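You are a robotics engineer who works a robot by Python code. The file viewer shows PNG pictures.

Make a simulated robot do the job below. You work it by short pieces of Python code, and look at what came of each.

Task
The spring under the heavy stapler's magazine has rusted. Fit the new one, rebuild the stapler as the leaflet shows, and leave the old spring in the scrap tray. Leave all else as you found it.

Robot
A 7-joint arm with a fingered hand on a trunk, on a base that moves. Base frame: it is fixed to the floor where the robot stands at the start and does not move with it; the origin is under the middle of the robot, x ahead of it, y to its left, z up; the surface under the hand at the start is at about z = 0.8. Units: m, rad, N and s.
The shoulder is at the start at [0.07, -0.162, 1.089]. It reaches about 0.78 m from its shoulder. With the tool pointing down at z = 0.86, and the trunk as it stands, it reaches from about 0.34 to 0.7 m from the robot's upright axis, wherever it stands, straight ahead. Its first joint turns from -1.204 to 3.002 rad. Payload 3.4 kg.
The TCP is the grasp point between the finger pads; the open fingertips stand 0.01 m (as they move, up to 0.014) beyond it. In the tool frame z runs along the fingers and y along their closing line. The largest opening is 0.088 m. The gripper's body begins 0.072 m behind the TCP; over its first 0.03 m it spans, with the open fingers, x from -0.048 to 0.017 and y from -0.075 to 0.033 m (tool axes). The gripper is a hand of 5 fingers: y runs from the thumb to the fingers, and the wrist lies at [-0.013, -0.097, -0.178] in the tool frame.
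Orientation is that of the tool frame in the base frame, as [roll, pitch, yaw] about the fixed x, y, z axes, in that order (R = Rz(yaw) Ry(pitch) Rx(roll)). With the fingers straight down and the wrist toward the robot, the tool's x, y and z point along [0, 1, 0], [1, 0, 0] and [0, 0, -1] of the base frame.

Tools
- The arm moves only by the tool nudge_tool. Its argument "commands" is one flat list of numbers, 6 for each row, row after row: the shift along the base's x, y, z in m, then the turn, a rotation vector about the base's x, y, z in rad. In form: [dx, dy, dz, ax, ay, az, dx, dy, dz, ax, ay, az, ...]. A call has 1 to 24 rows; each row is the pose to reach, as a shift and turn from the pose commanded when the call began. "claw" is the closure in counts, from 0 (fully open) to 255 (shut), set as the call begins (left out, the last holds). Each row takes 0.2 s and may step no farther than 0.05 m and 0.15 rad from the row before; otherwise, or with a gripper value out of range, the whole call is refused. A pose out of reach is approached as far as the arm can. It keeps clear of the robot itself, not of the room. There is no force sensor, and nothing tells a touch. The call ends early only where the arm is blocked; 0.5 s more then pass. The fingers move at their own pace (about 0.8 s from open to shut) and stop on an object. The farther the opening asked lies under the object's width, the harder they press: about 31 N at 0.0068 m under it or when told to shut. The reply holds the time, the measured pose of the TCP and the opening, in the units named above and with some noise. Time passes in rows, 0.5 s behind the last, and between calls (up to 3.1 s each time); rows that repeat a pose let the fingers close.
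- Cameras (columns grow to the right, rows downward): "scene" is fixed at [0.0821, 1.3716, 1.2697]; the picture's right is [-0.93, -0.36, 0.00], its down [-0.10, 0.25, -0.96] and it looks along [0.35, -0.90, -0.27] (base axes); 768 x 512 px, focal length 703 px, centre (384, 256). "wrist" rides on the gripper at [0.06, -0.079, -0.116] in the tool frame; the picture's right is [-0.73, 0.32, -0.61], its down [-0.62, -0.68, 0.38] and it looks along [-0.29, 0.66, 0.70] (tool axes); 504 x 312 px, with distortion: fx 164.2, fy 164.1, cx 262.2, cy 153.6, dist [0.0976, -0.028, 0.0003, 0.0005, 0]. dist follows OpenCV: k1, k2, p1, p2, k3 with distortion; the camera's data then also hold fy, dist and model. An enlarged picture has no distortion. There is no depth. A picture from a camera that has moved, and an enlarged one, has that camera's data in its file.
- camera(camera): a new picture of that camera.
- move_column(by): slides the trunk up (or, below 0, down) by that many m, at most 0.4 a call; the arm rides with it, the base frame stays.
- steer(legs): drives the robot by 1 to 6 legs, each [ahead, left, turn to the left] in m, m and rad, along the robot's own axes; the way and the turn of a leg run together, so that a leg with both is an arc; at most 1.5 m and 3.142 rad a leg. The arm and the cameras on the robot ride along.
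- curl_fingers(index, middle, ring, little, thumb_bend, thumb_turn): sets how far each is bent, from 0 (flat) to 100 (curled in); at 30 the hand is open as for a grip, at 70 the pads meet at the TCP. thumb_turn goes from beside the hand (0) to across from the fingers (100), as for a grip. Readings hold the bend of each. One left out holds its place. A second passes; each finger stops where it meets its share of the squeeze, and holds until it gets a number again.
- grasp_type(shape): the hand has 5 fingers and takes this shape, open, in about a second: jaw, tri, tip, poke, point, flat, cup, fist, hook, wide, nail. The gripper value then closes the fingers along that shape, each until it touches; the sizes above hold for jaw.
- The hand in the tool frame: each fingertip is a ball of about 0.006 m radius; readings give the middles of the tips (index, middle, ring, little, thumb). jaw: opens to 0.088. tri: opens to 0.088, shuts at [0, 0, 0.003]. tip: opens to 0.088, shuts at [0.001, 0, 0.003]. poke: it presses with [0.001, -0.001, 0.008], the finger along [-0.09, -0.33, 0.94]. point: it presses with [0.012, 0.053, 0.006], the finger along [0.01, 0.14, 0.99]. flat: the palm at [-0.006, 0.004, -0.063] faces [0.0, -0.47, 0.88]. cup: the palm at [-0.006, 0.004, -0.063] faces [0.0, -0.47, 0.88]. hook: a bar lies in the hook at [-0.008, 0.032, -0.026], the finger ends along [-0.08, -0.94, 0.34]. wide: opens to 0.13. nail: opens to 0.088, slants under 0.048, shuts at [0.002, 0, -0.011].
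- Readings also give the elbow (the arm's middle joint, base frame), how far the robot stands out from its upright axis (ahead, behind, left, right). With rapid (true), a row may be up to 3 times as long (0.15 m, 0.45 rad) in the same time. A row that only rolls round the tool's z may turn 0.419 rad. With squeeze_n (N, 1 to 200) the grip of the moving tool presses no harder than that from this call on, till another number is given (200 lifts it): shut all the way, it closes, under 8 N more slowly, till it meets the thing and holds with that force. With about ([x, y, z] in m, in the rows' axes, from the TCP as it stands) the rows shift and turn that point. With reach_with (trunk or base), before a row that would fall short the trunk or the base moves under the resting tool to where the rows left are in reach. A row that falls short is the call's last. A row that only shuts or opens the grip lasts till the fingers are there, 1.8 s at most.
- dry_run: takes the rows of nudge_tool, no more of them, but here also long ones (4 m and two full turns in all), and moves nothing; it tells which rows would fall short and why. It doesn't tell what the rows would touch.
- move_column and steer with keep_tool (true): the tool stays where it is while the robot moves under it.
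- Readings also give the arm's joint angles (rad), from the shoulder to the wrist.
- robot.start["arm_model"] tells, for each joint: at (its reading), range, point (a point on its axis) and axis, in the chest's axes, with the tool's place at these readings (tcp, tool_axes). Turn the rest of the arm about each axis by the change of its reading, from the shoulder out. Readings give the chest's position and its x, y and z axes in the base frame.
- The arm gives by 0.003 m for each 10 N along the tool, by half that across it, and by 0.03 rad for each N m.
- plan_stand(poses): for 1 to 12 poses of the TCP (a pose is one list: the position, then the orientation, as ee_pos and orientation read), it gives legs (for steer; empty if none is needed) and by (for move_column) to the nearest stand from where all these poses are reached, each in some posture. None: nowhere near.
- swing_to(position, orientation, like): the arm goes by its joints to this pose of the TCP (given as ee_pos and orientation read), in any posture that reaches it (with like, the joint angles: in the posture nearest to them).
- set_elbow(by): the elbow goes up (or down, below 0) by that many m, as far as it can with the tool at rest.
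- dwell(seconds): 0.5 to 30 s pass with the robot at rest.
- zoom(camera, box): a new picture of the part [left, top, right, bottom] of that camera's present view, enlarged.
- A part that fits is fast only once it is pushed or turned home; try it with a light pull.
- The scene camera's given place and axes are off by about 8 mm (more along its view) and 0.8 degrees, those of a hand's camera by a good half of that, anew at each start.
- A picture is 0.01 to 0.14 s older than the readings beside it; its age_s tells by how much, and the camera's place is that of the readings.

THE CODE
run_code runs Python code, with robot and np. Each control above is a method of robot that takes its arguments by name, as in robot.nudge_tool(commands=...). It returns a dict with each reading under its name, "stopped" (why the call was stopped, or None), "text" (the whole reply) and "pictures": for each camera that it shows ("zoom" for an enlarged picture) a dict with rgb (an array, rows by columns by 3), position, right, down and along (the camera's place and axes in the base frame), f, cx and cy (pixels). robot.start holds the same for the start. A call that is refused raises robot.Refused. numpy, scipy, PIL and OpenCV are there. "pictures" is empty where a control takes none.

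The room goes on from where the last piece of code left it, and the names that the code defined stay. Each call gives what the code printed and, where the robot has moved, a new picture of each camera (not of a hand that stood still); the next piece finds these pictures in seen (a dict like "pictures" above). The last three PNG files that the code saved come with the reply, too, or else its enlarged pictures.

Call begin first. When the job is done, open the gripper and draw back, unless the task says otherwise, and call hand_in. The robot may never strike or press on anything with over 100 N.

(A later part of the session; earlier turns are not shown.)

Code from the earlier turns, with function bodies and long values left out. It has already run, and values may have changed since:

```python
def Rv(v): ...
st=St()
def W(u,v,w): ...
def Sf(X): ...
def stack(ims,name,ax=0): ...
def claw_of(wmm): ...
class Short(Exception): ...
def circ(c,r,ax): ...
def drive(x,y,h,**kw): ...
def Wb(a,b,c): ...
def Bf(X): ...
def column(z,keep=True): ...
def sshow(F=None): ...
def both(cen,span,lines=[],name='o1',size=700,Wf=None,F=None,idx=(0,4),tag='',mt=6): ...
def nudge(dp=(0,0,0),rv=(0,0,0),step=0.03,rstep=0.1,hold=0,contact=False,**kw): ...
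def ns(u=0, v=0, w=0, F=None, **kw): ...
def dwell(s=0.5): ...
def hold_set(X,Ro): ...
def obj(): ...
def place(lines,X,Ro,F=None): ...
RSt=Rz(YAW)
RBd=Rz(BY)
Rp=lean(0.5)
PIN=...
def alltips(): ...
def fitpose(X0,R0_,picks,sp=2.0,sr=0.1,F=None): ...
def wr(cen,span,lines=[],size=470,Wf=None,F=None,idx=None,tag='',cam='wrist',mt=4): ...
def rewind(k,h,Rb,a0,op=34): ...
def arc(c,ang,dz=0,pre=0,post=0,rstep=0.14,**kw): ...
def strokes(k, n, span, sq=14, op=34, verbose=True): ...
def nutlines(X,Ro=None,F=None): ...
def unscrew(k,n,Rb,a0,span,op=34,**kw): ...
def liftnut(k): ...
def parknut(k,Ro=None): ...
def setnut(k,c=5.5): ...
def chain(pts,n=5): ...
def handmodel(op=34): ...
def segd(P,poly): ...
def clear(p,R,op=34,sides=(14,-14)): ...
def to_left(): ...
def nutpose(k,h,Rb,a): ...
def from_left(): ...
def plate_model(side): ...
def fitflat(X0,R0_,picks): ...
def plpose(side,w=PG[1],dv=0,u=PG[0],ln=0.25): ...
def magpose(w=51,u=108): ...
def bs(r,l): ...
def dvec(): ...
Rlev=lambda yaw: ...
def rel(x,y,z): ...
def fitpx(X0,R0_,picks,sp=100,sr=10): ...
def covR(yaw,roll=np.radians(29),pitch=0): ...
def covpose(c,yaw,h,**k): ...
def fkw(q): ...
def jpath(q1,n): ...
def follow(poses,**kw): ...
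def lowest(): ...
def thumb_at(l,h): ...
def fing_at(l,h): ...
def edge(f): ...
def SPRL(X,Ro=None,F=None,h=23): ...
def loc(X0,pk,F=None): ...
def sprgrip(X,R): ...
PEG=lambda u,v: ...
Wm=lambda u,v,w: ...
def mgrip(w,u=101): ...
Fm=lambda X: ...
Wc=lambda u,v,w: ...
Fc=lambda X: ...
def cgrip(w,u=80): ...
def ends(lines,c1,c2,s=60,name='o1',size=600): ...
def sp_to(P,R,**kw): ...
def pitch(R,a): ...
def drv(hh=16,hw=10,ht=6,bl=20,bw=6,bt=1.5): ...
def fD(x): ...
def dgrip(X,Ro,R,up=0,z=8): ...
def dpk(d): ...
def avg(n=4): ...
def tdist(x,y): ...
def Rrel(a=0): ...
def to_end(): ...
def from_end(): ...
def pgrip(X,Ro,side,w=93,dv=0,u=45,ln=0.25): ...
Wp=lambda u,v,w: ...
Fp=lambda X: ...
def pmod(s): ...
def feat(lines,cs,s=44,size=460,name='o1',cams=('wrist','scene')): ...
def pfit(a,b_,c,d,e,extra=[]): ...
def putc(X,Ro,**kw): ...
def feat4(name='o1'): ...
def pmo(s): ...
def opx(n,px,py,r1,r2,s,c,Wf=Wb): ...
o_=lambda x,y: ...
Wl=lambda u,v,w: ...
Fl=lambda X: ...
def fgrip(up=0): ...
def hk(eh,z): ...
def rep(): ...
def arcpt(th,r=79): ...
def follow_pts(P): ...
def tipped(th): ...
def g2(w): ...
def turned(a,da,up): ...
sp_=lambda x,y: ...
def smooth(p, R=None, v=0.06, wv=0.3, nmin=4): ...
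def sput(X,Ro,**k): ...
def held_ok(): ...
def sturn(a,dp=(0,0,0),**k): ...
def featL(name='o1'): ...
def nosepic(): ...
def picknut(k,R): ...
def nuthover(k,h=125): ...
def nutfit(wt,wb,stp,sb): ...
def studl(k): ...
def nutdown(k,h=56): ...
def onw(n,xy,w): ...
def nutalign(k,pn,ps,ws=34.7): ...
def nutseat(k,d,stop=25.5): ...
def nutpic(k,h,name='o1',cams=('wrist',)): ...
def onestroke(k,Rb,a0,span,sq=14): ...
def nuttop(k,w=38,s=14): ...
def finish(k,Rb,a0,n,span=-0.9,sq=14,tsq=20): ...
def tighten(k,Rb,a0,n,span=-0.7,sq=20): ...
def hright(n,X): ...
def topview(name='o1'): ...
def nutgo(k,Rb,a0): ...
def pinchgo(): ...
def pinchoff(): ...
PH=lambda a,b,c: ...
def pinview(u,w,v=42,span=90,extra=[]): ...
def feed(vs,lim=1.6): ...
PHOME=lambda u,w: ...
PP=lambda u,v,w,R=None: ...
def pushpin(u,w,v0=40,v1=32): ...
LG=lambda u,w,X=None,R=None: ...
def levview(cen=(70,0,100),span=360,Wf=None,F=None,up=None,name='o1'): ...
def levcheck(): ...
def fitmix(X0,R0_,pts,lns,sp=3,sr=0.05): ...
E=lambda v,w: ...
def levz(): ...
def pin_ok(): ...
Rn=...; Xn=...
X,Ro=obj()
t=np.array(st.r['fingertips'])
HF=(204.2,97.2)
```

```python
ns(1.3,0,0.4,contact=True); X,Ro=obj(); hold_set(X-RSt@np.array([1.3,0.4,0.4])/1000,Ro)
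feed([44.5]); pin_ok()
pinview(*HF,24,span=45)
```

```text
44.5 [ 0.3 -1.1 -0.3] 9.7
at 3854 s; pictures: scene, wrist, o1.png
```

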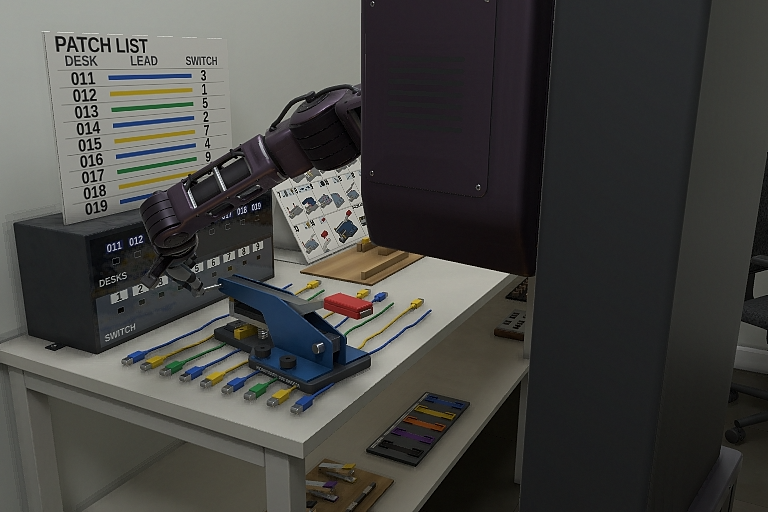

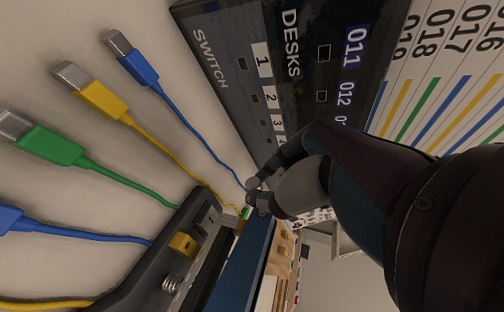

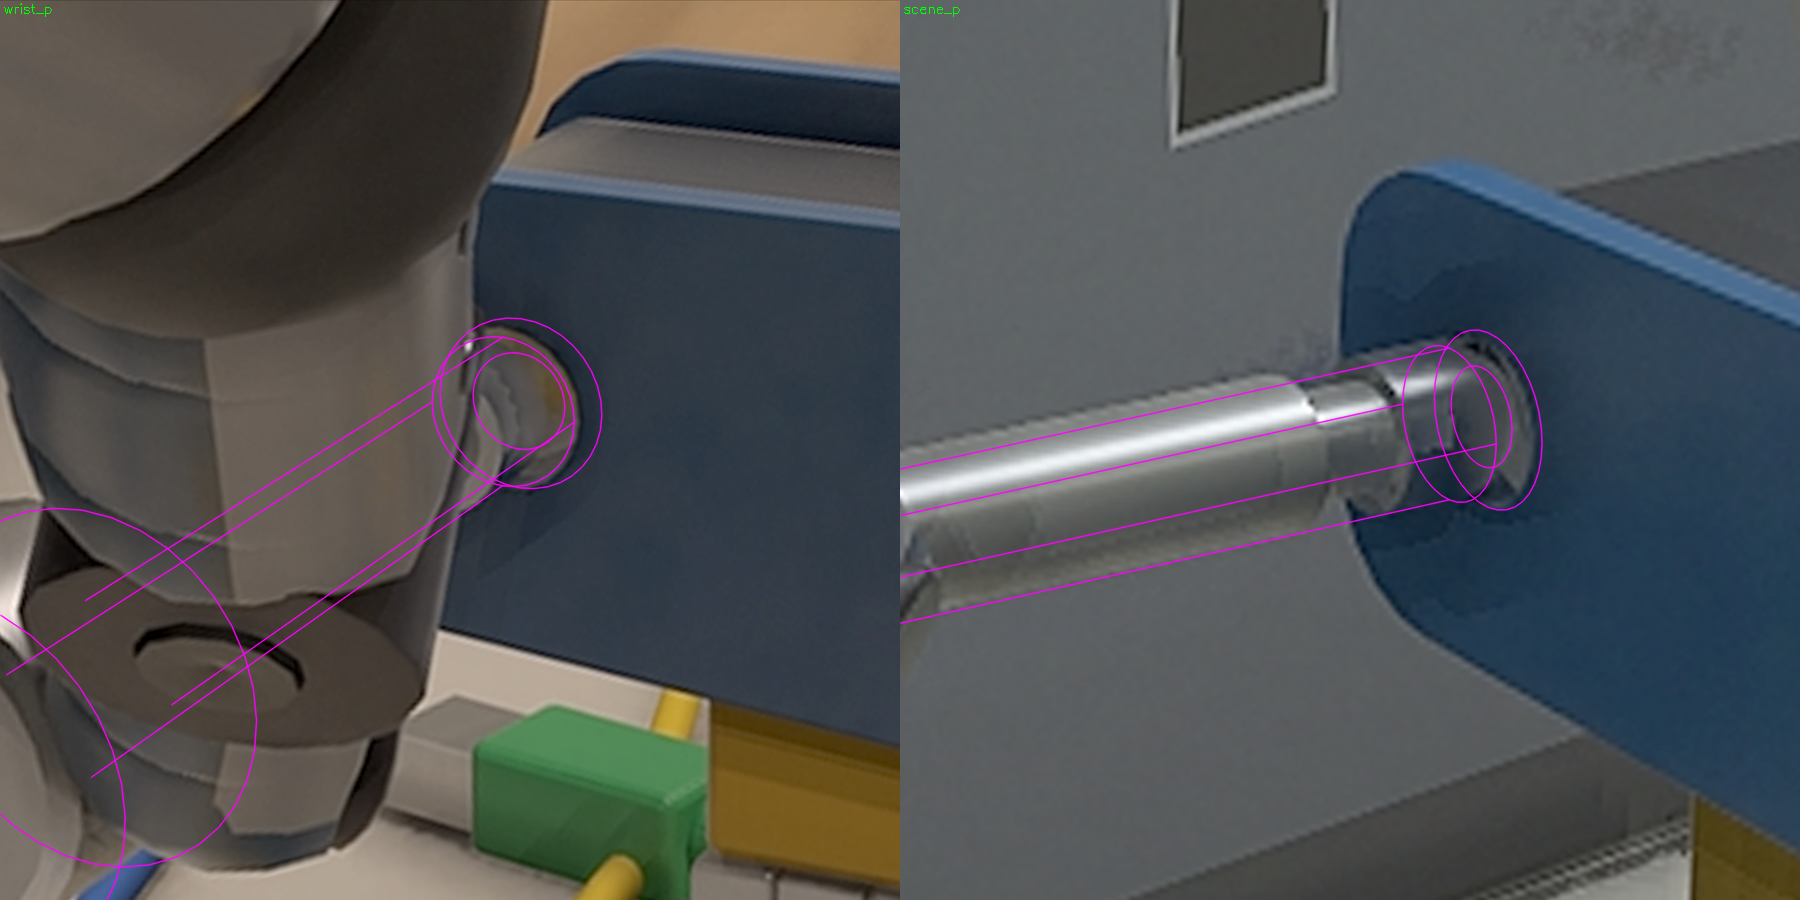

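```python
ns(0,0,-0.3,contact=True)
feed([41,38,35,32,29,25],lim=1.4); pin_ok()
pinview(*HF,28,span=80)
```

```text
41 [0.7 1.2 0.8] 9.8
38 [0.3 0.2 0.6] 9.7
35 [ 0.1 -0.5  0.1] 9.0
32 [-0.5  0.4 -0.4] 9.0
29 [-0.3  1.3 -0.2] 10.1
25 [-0.2  4.   0.8] 10.1
at 3862 s; pictures: scene, wrist, o1.png
```

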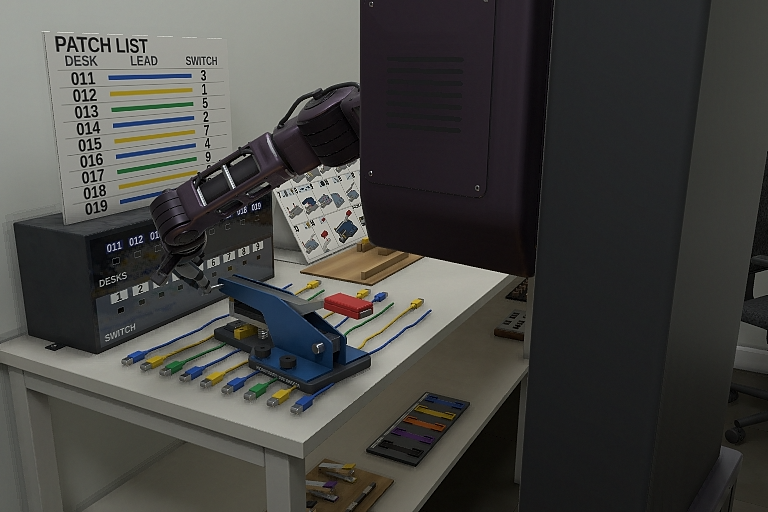

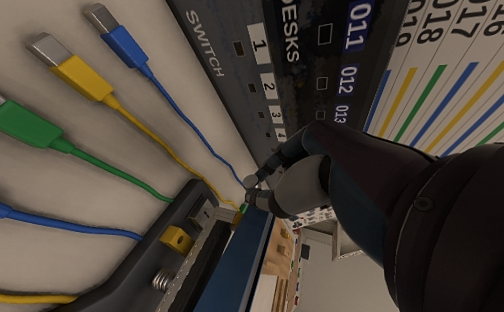

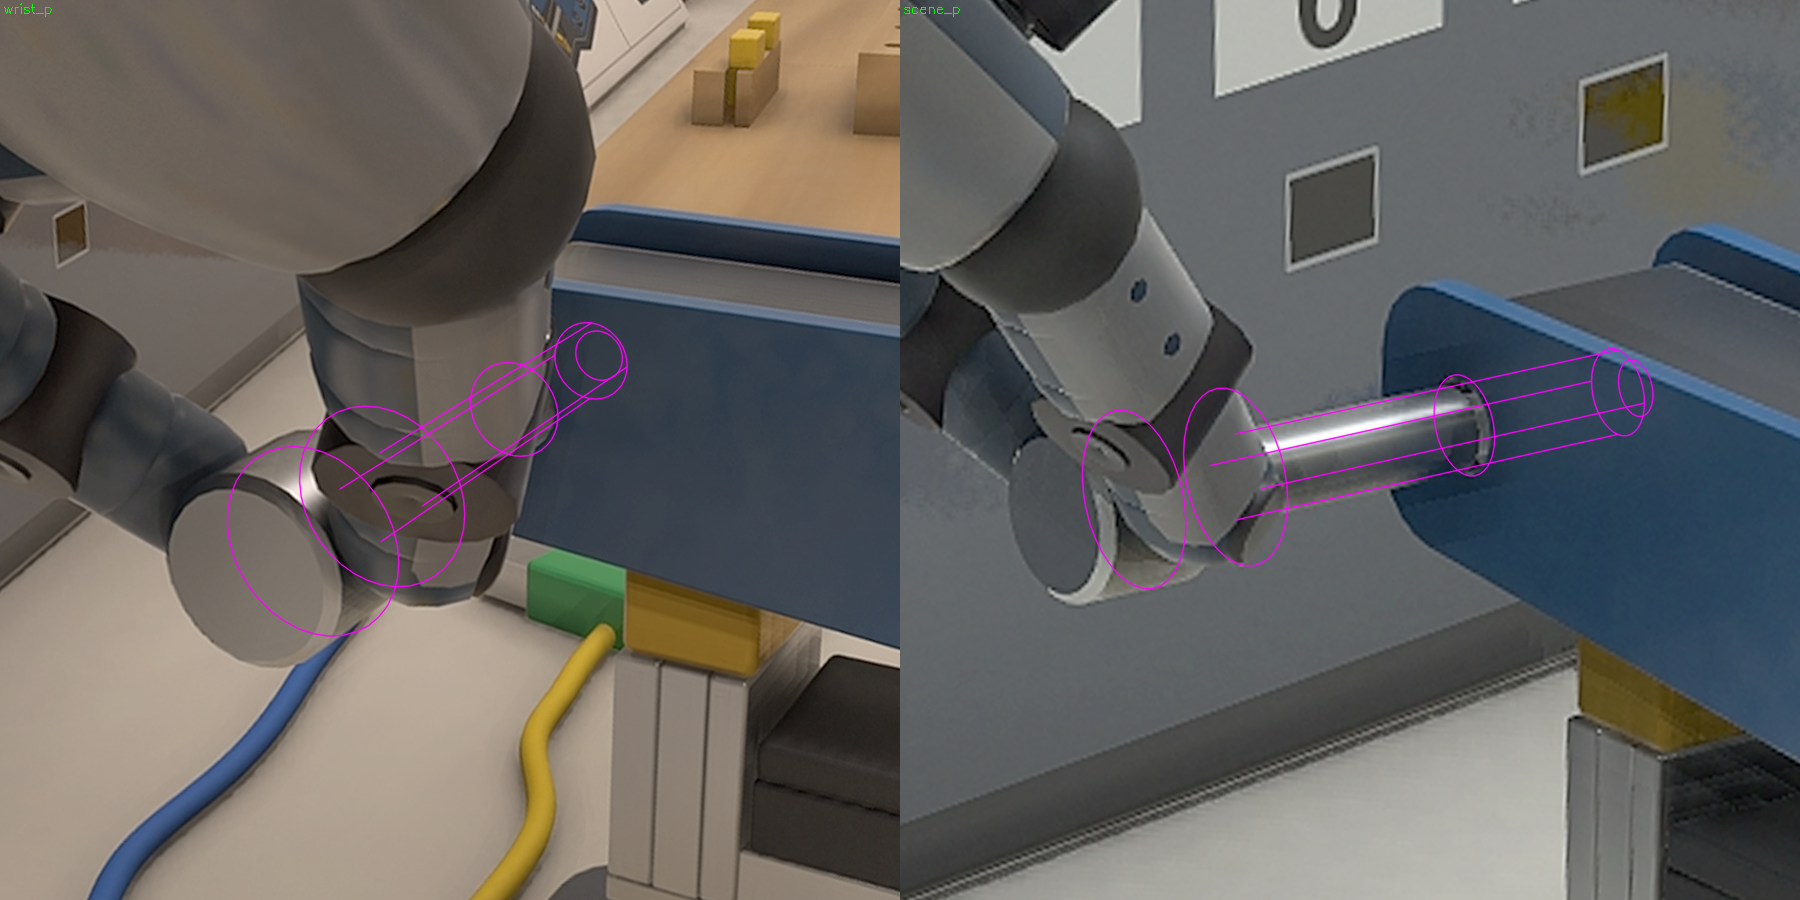

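```python
ns(0,5.5,0,step=0.001,hold=1,contact=True); ns(0,0,1.0,step=0.001,hold=2,contact=True); print((st.dev@RSt*1000).round(1)); pin_ok()
X,Ro=obj(); hold_set(X+RSt@np.array([0,3.3,-1.0])/1000,Ro)
pinview(*HF,30,span=60)
```

```text
[0.3 1.6 0.1]
at 3864 s; pictures: scene, wrist, o1.png
```

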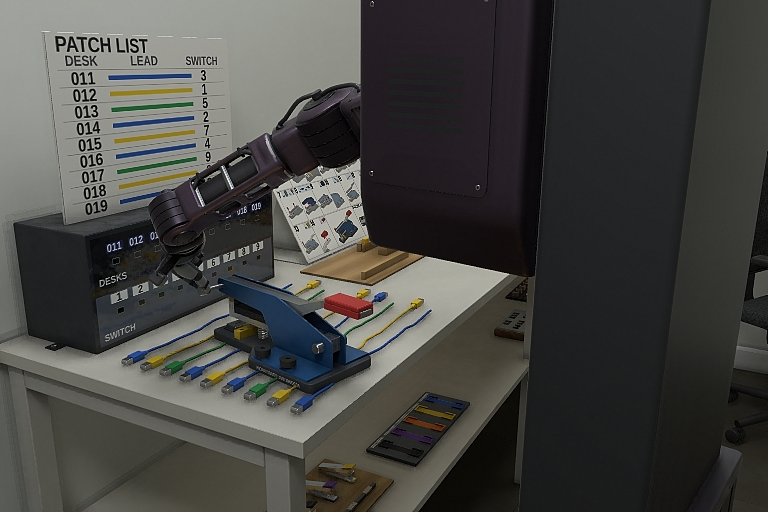

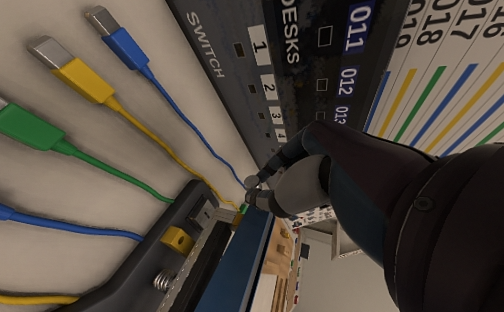

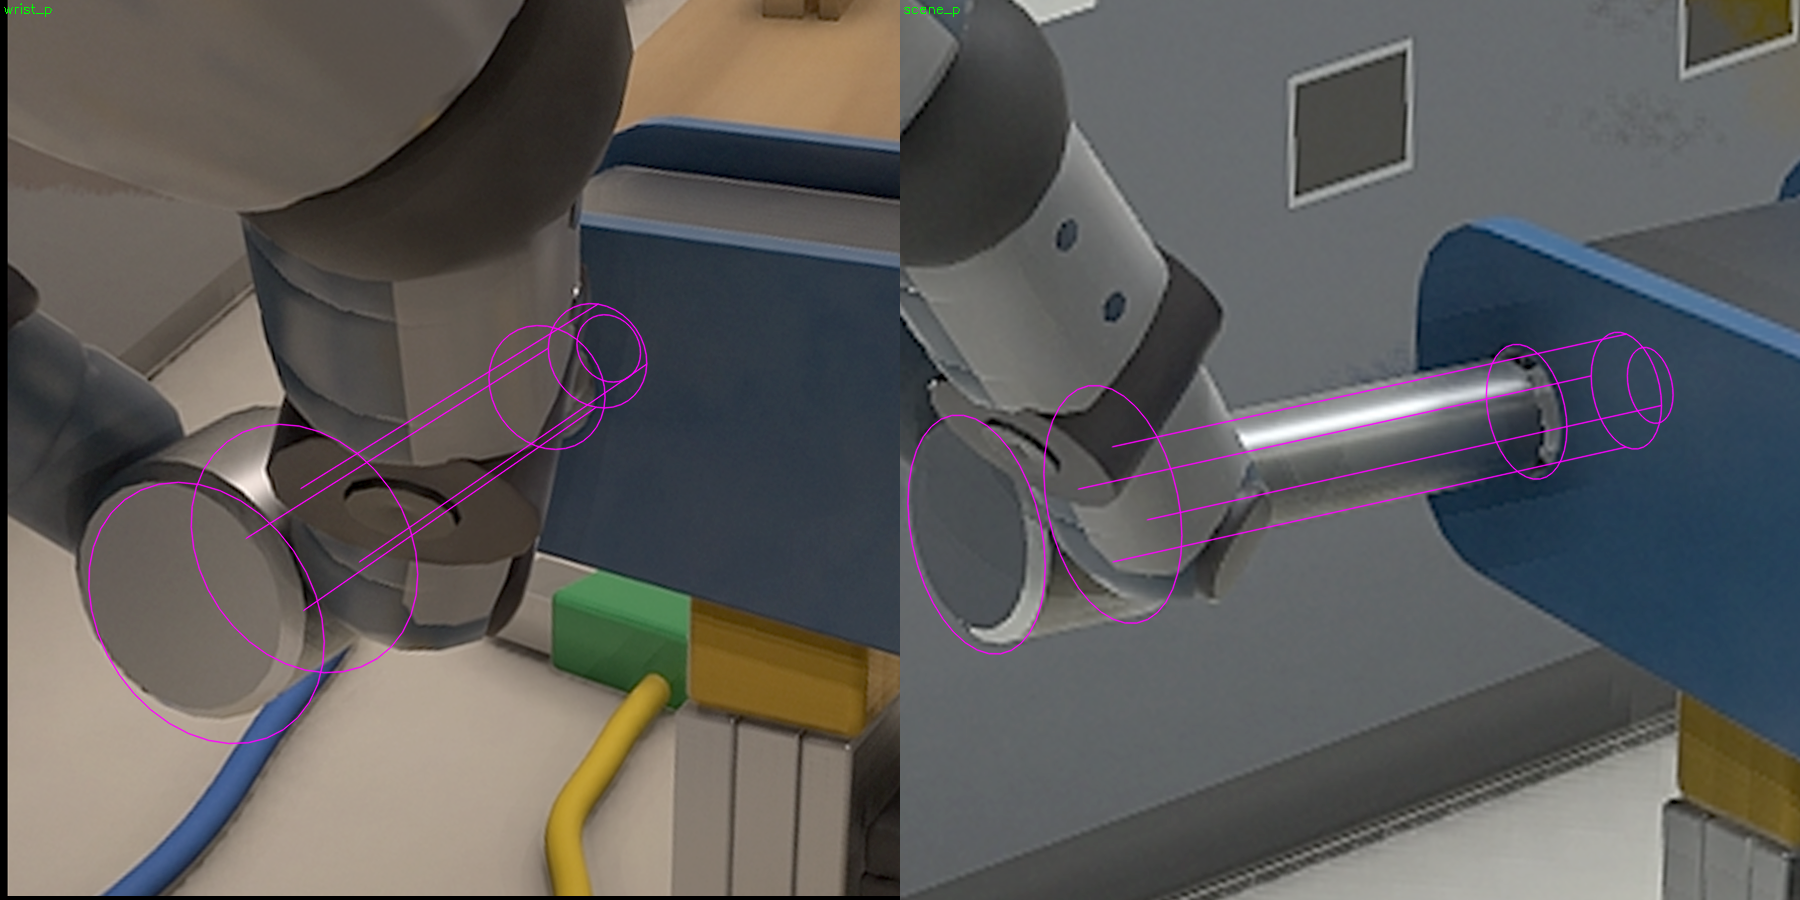

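```python
X,Ro=obj(); c=X+Ro@np.array([0,0.021,0]); rv=RSt@np.array([-0.03,0,0]); dp=c+Rv(rv)@(st.p-c)-st.p+RSt@np.array([-0.0002,0.0005,0.0002])
nudge(dp,rv,hold=2,contact=True); hold_set(X+RSt@np.array([0,0.0005,0]),Ro); print((st.dev@RSt*1000).round(1)); pin_ok()
pinview(*HF,20,span=30)
```

```text
[ 1.6  0.3 -0.2]
at 3865 s; pictures: scene, wrist, o1.png
```

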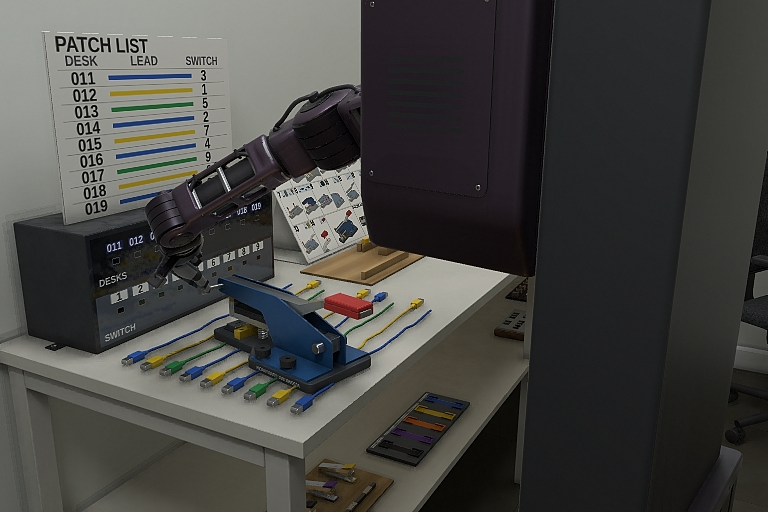

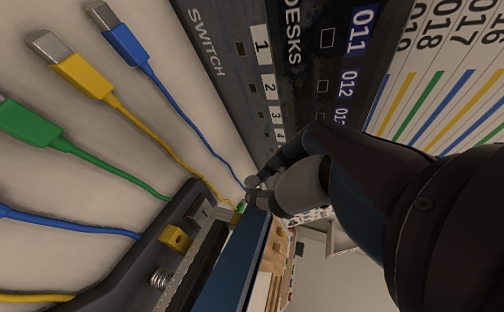

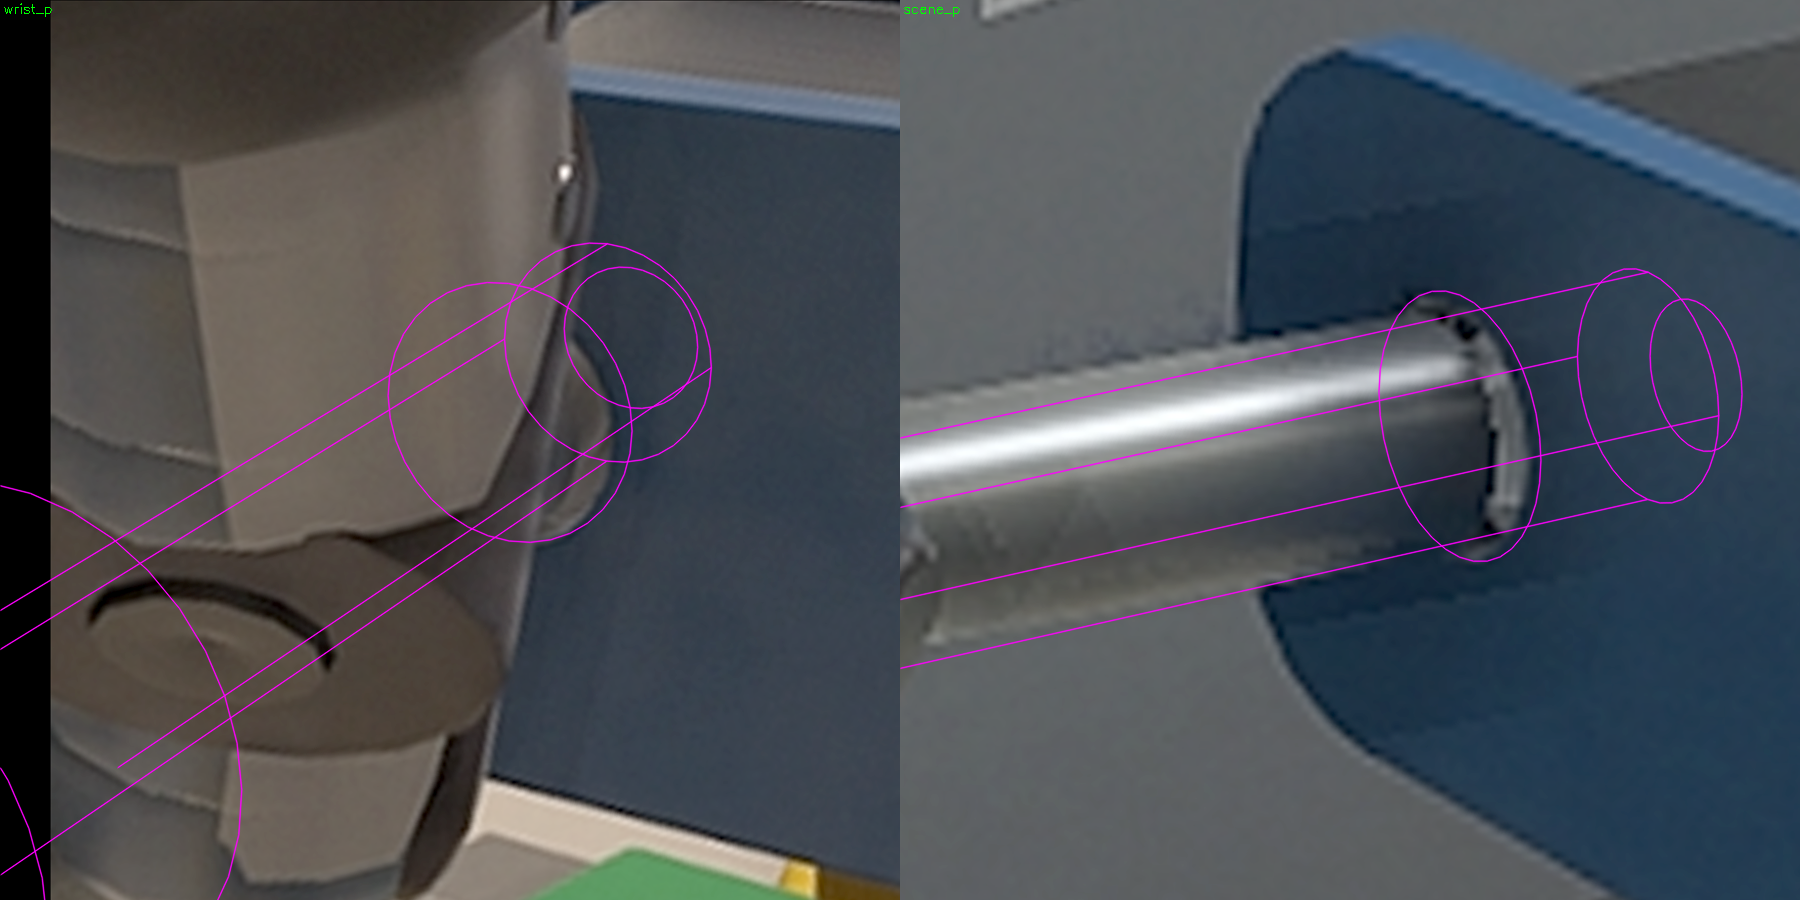

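```python
print(Sf(obj()[0]).round(1))
feed([32.5,31,29.5,28,26,24],lim=1.5); pin_ok()
pinview(*HF,26,span=70)
```

```text
[204.1  34.3  97.2]
32.5 [ 1.6  1.6 -0.2] 9.7
at 3866 s; pictures: scene, wrist, o1.png
```

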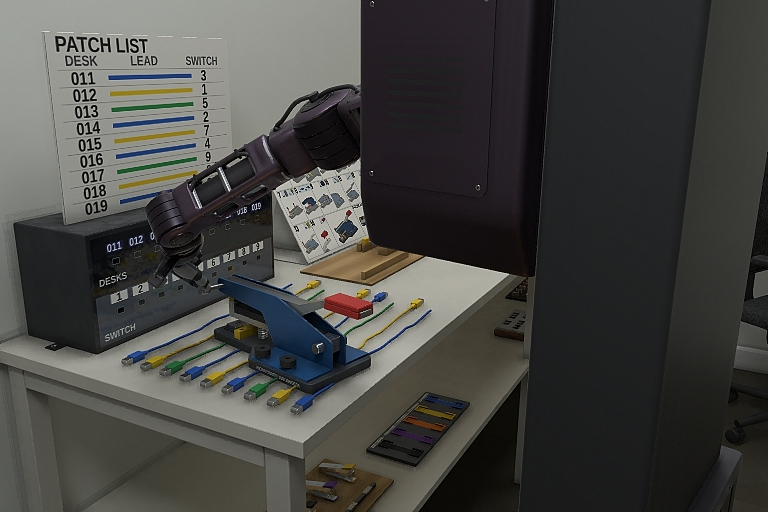

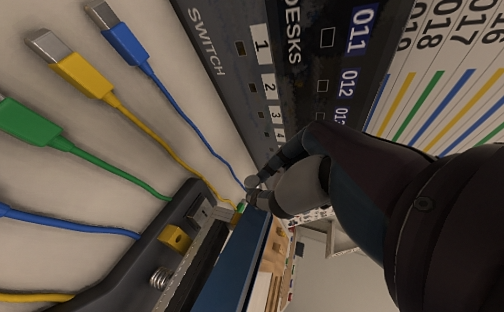

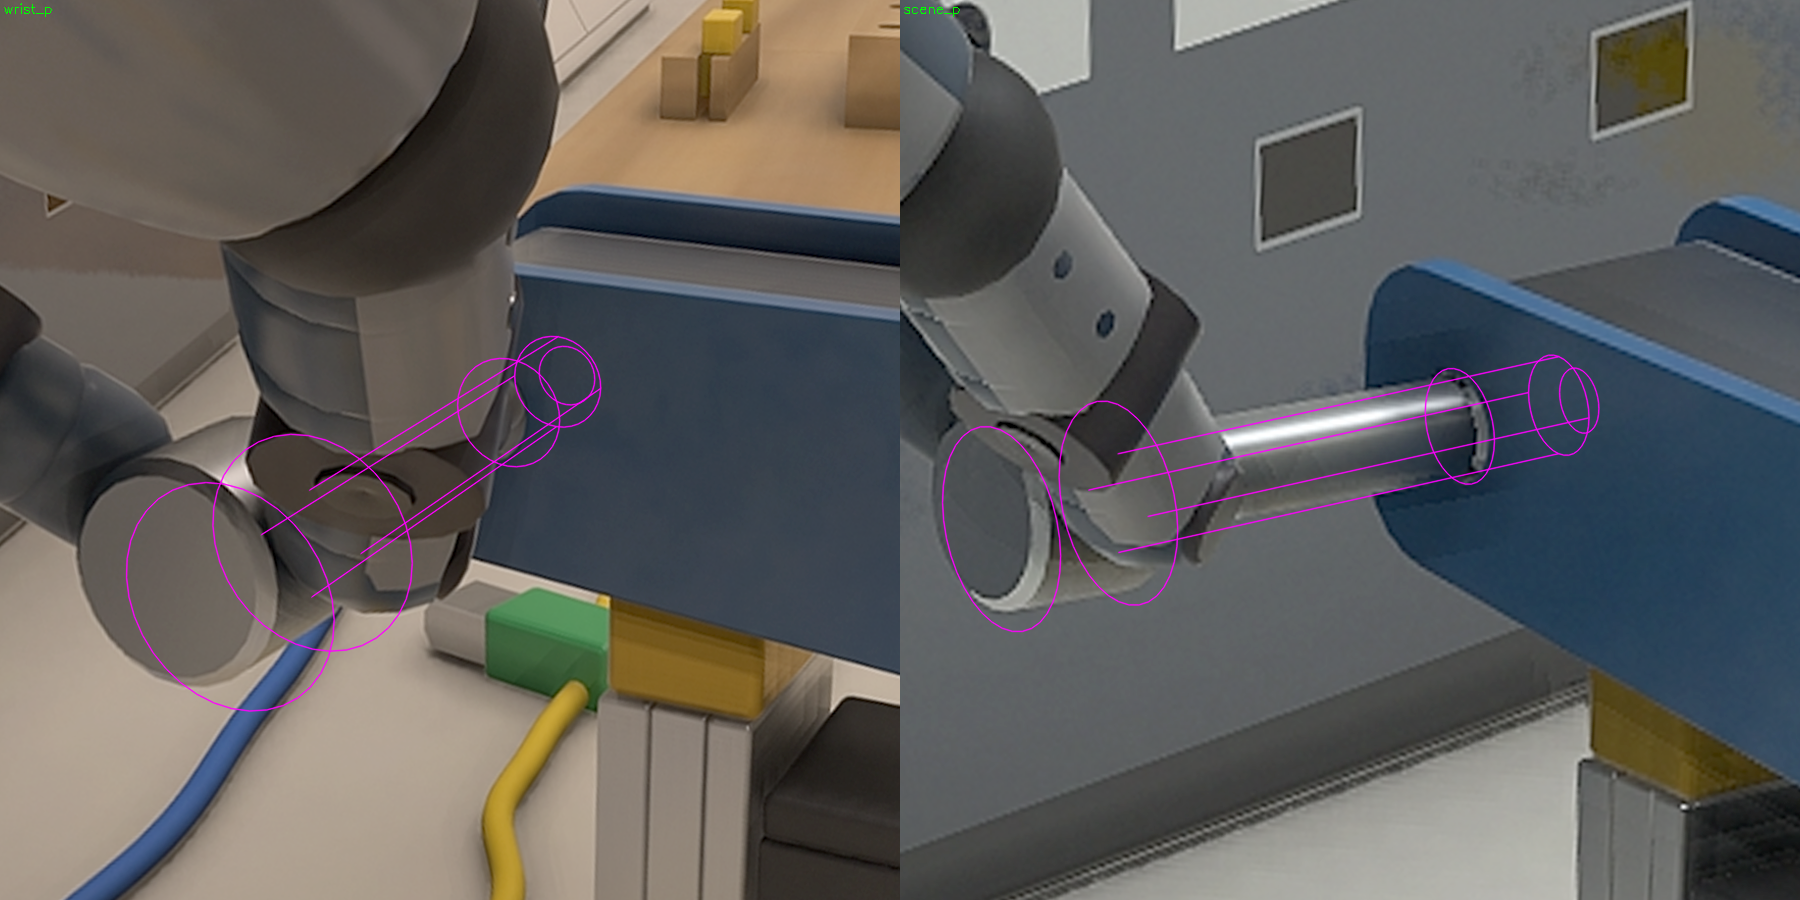

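```python
ns(0,2.8,0,step=0.001,hold=1,contact=True); ns(-2.2,0,-0.5,step=0.001,hold=2,contact=True); print((st.dev@RSt*1000).round(1)); pin_ok()
X,Ro=obj(); hold_set(W(HF[0],34,HF[1]),RSt)
pinview(*HF,30,span=60)
```

```text
[ 0.7 -0.3 -1.1]
at 3869 s; pictures: scene, wrist, o1.png
```

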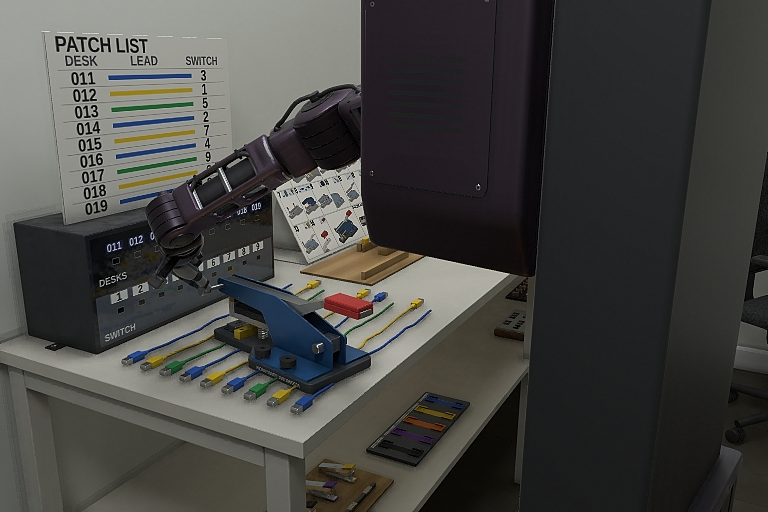

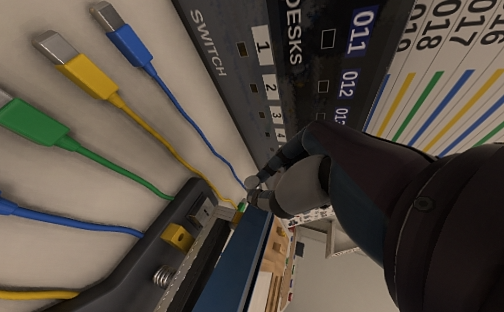

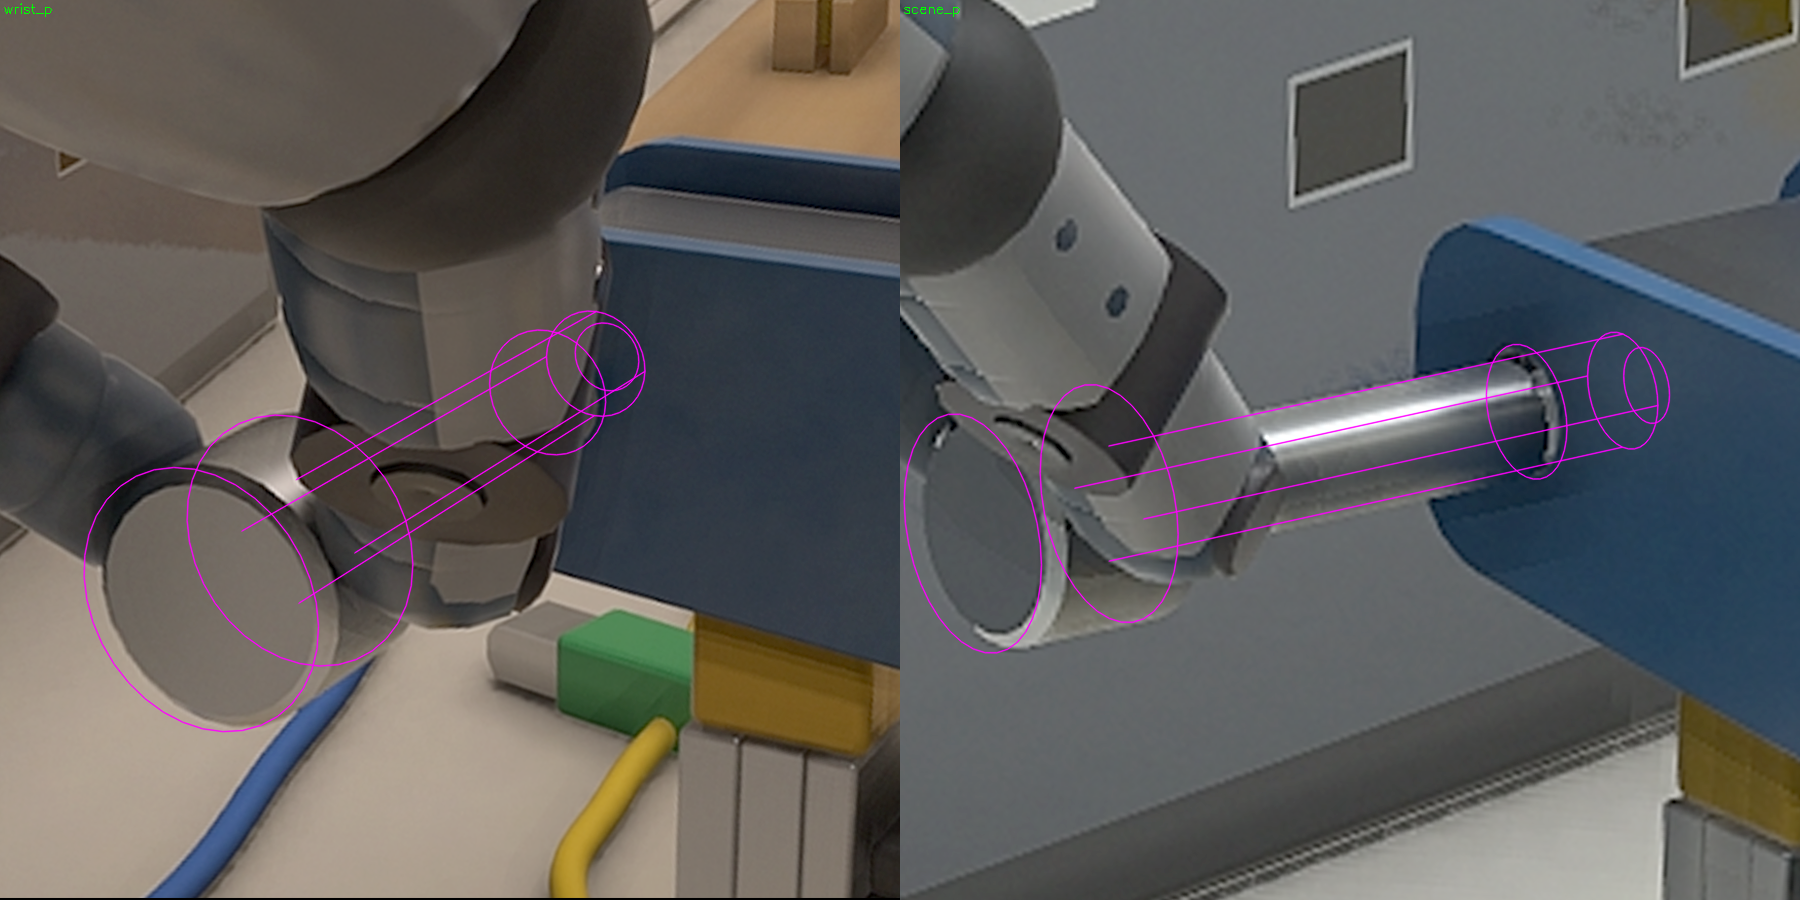

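```python
hold_set(W(HF[0],32.9,HF[1]),RSt)
ns(0,-1.0,0.3,hold=1,contact=True); ims=[]
for i in range(3):
    ns(-1.3,-0.4,0,step=0.0007,hold=2,contact=True); print((st.dev@RSt*1000).round(1)); pin_ok()
    ims.append(wr((204.2,18,97.2),24,circ((204.4,15.7,97.2),4.6,'v'),size=500,cam='scene',mt=6))
stack(ims,'o2',1)
pinview(*HF,30,span=60)
```

```text
[-0.5 -0.7  0.6]
LOST [[  0.9   5.6   4.8]
 [ -8.5  -3.  -41.3]
 [-20.9  -6.1 -48.6]
 [-30.1  -6.8 -53.4]
 [ -0.3  -6.2   2.1]]
Traceback (most recent call last):
  File "code407", line 4, in <module>
    ns(-1.3,-0.4,0,step=0.0007,hold=2,contact=True); print((st.dev@RSt*1000).round(1)); pin_ok()
                                                                                        ~~~~~~^^
  File "code399", line 3, in pin_ok
    if t[0,1]-t[4,1]<17: print('LOST',t.round(1)); raise Short()
                                                   ^^^^^^^^^^^^^
Short
at 3870 s; pictures: scene, wrist
```

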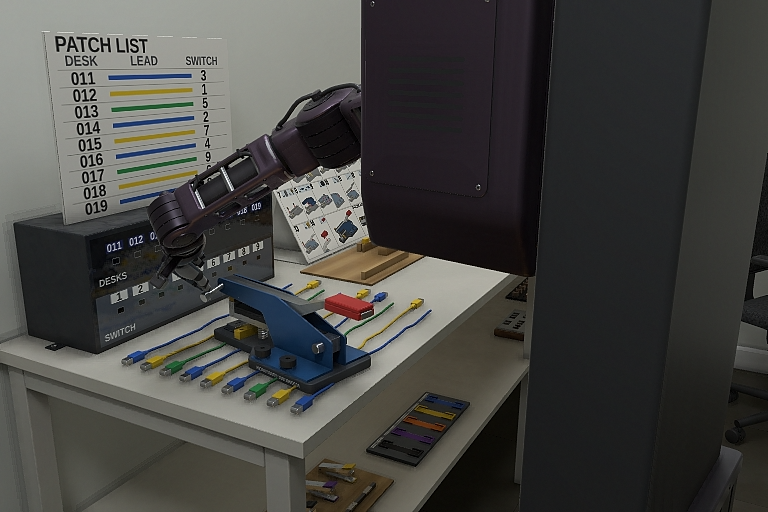

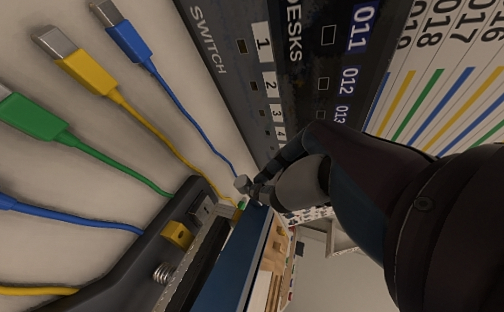

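```python
sshow(); alltips()
both((204,35,92),80,place(PIN,W(204,32.7,97.2),RSt)+circ((204.2,15.5,97.2),4.6,'v'),idx=(0,4),tag='_p',size=900)
```

```text
tcp [203.2  54.2 103.8] idx [208.8  51.8  99.6] mid [200.2  74.6 140.7] th [197.   52.6 102.4] w 0.9 q [ 1.34  0.15 -2.07  0.83  0.74 -1.15  1.  ]
[[0.9, 5.6, 4.8], [-8.5, -3.0, -41.3], [-20.9, -6.1, -48.6], [-30.1, -6.8, -53.4], [-0.3, -6.2, 2.1]] [69.0, 94.0, 96.0, 97.0, 69.0, 100.0]
at 3870 s; pictures: o1.png
```

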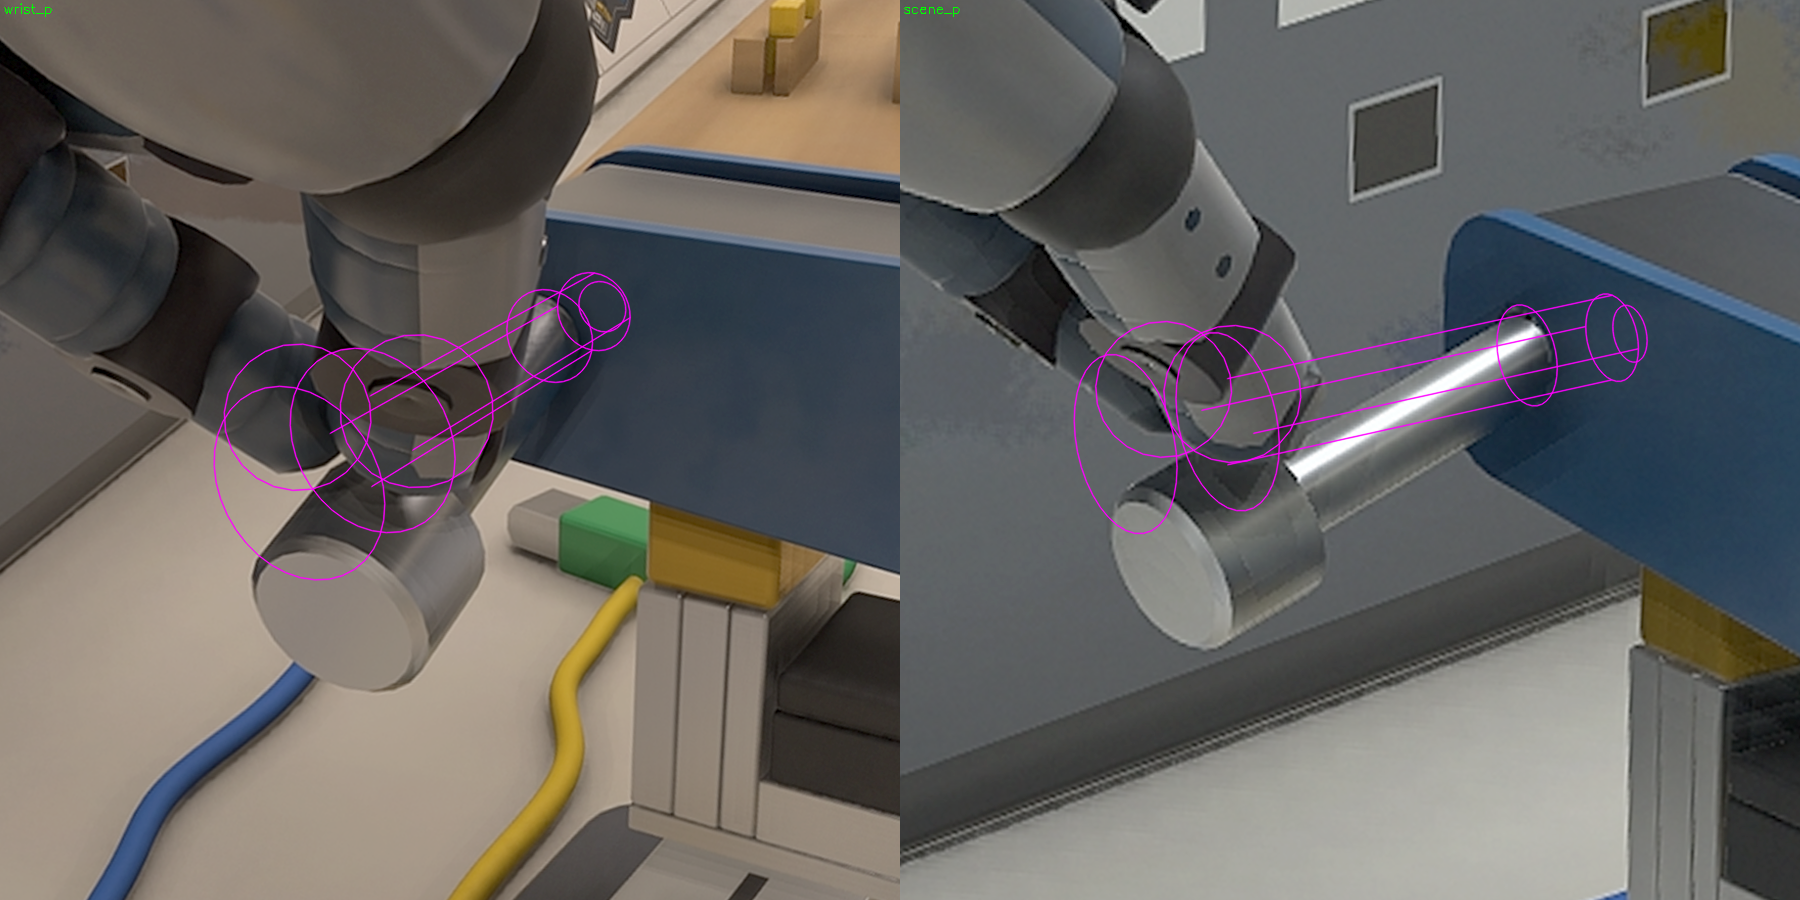

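```python
R0p=Rv(RSt@np.array([-0.22,0,0.12]))@RSt; X0p=W(204.2,15.8,96.5)+R0p@np.array([0,0.0168,0])
Xp,Rpn=fitpose(X0p,R0p,[((0,27.5,0),'wrist_p',(338,620)),((0,27.5,0),'scene_p',(267,575)),((0,-16.8,0),'scene_p',(622,355)),((0,-16.8,0),'wrist_p',(548,342))],sp=3,sr=0.3)
print('shoulder',Sf(Xp+Rpn@[0,-0.0168,0]).round(1),'head',Sf(Xp+Rpn@[0,0.022,0]).round(1),'axis',((Rpn[:,1])@RSt).round(3))
nudge((0,0,0.002),claw=claw_of(27),hold=4,contact=True)
both((204,35,92),80,place(PIN,Xp,Rpn),idx=(0,4),tag='_p',size=900)
```

```text
shift [ 1.32 -1.07 -0.49] rot deg [-1.99 -0.61 -1.64] res mm [ 0.41 -0.01 -0.6   0.08  0.48  0.24 -0.35 -0.32]
shoulder [205.   14.8  96.6] head [201.6  52.2  86.8] axis [-0.089  0.964 -0.252]
at 3872 s; pictures: scene, wrist, o1.png
```

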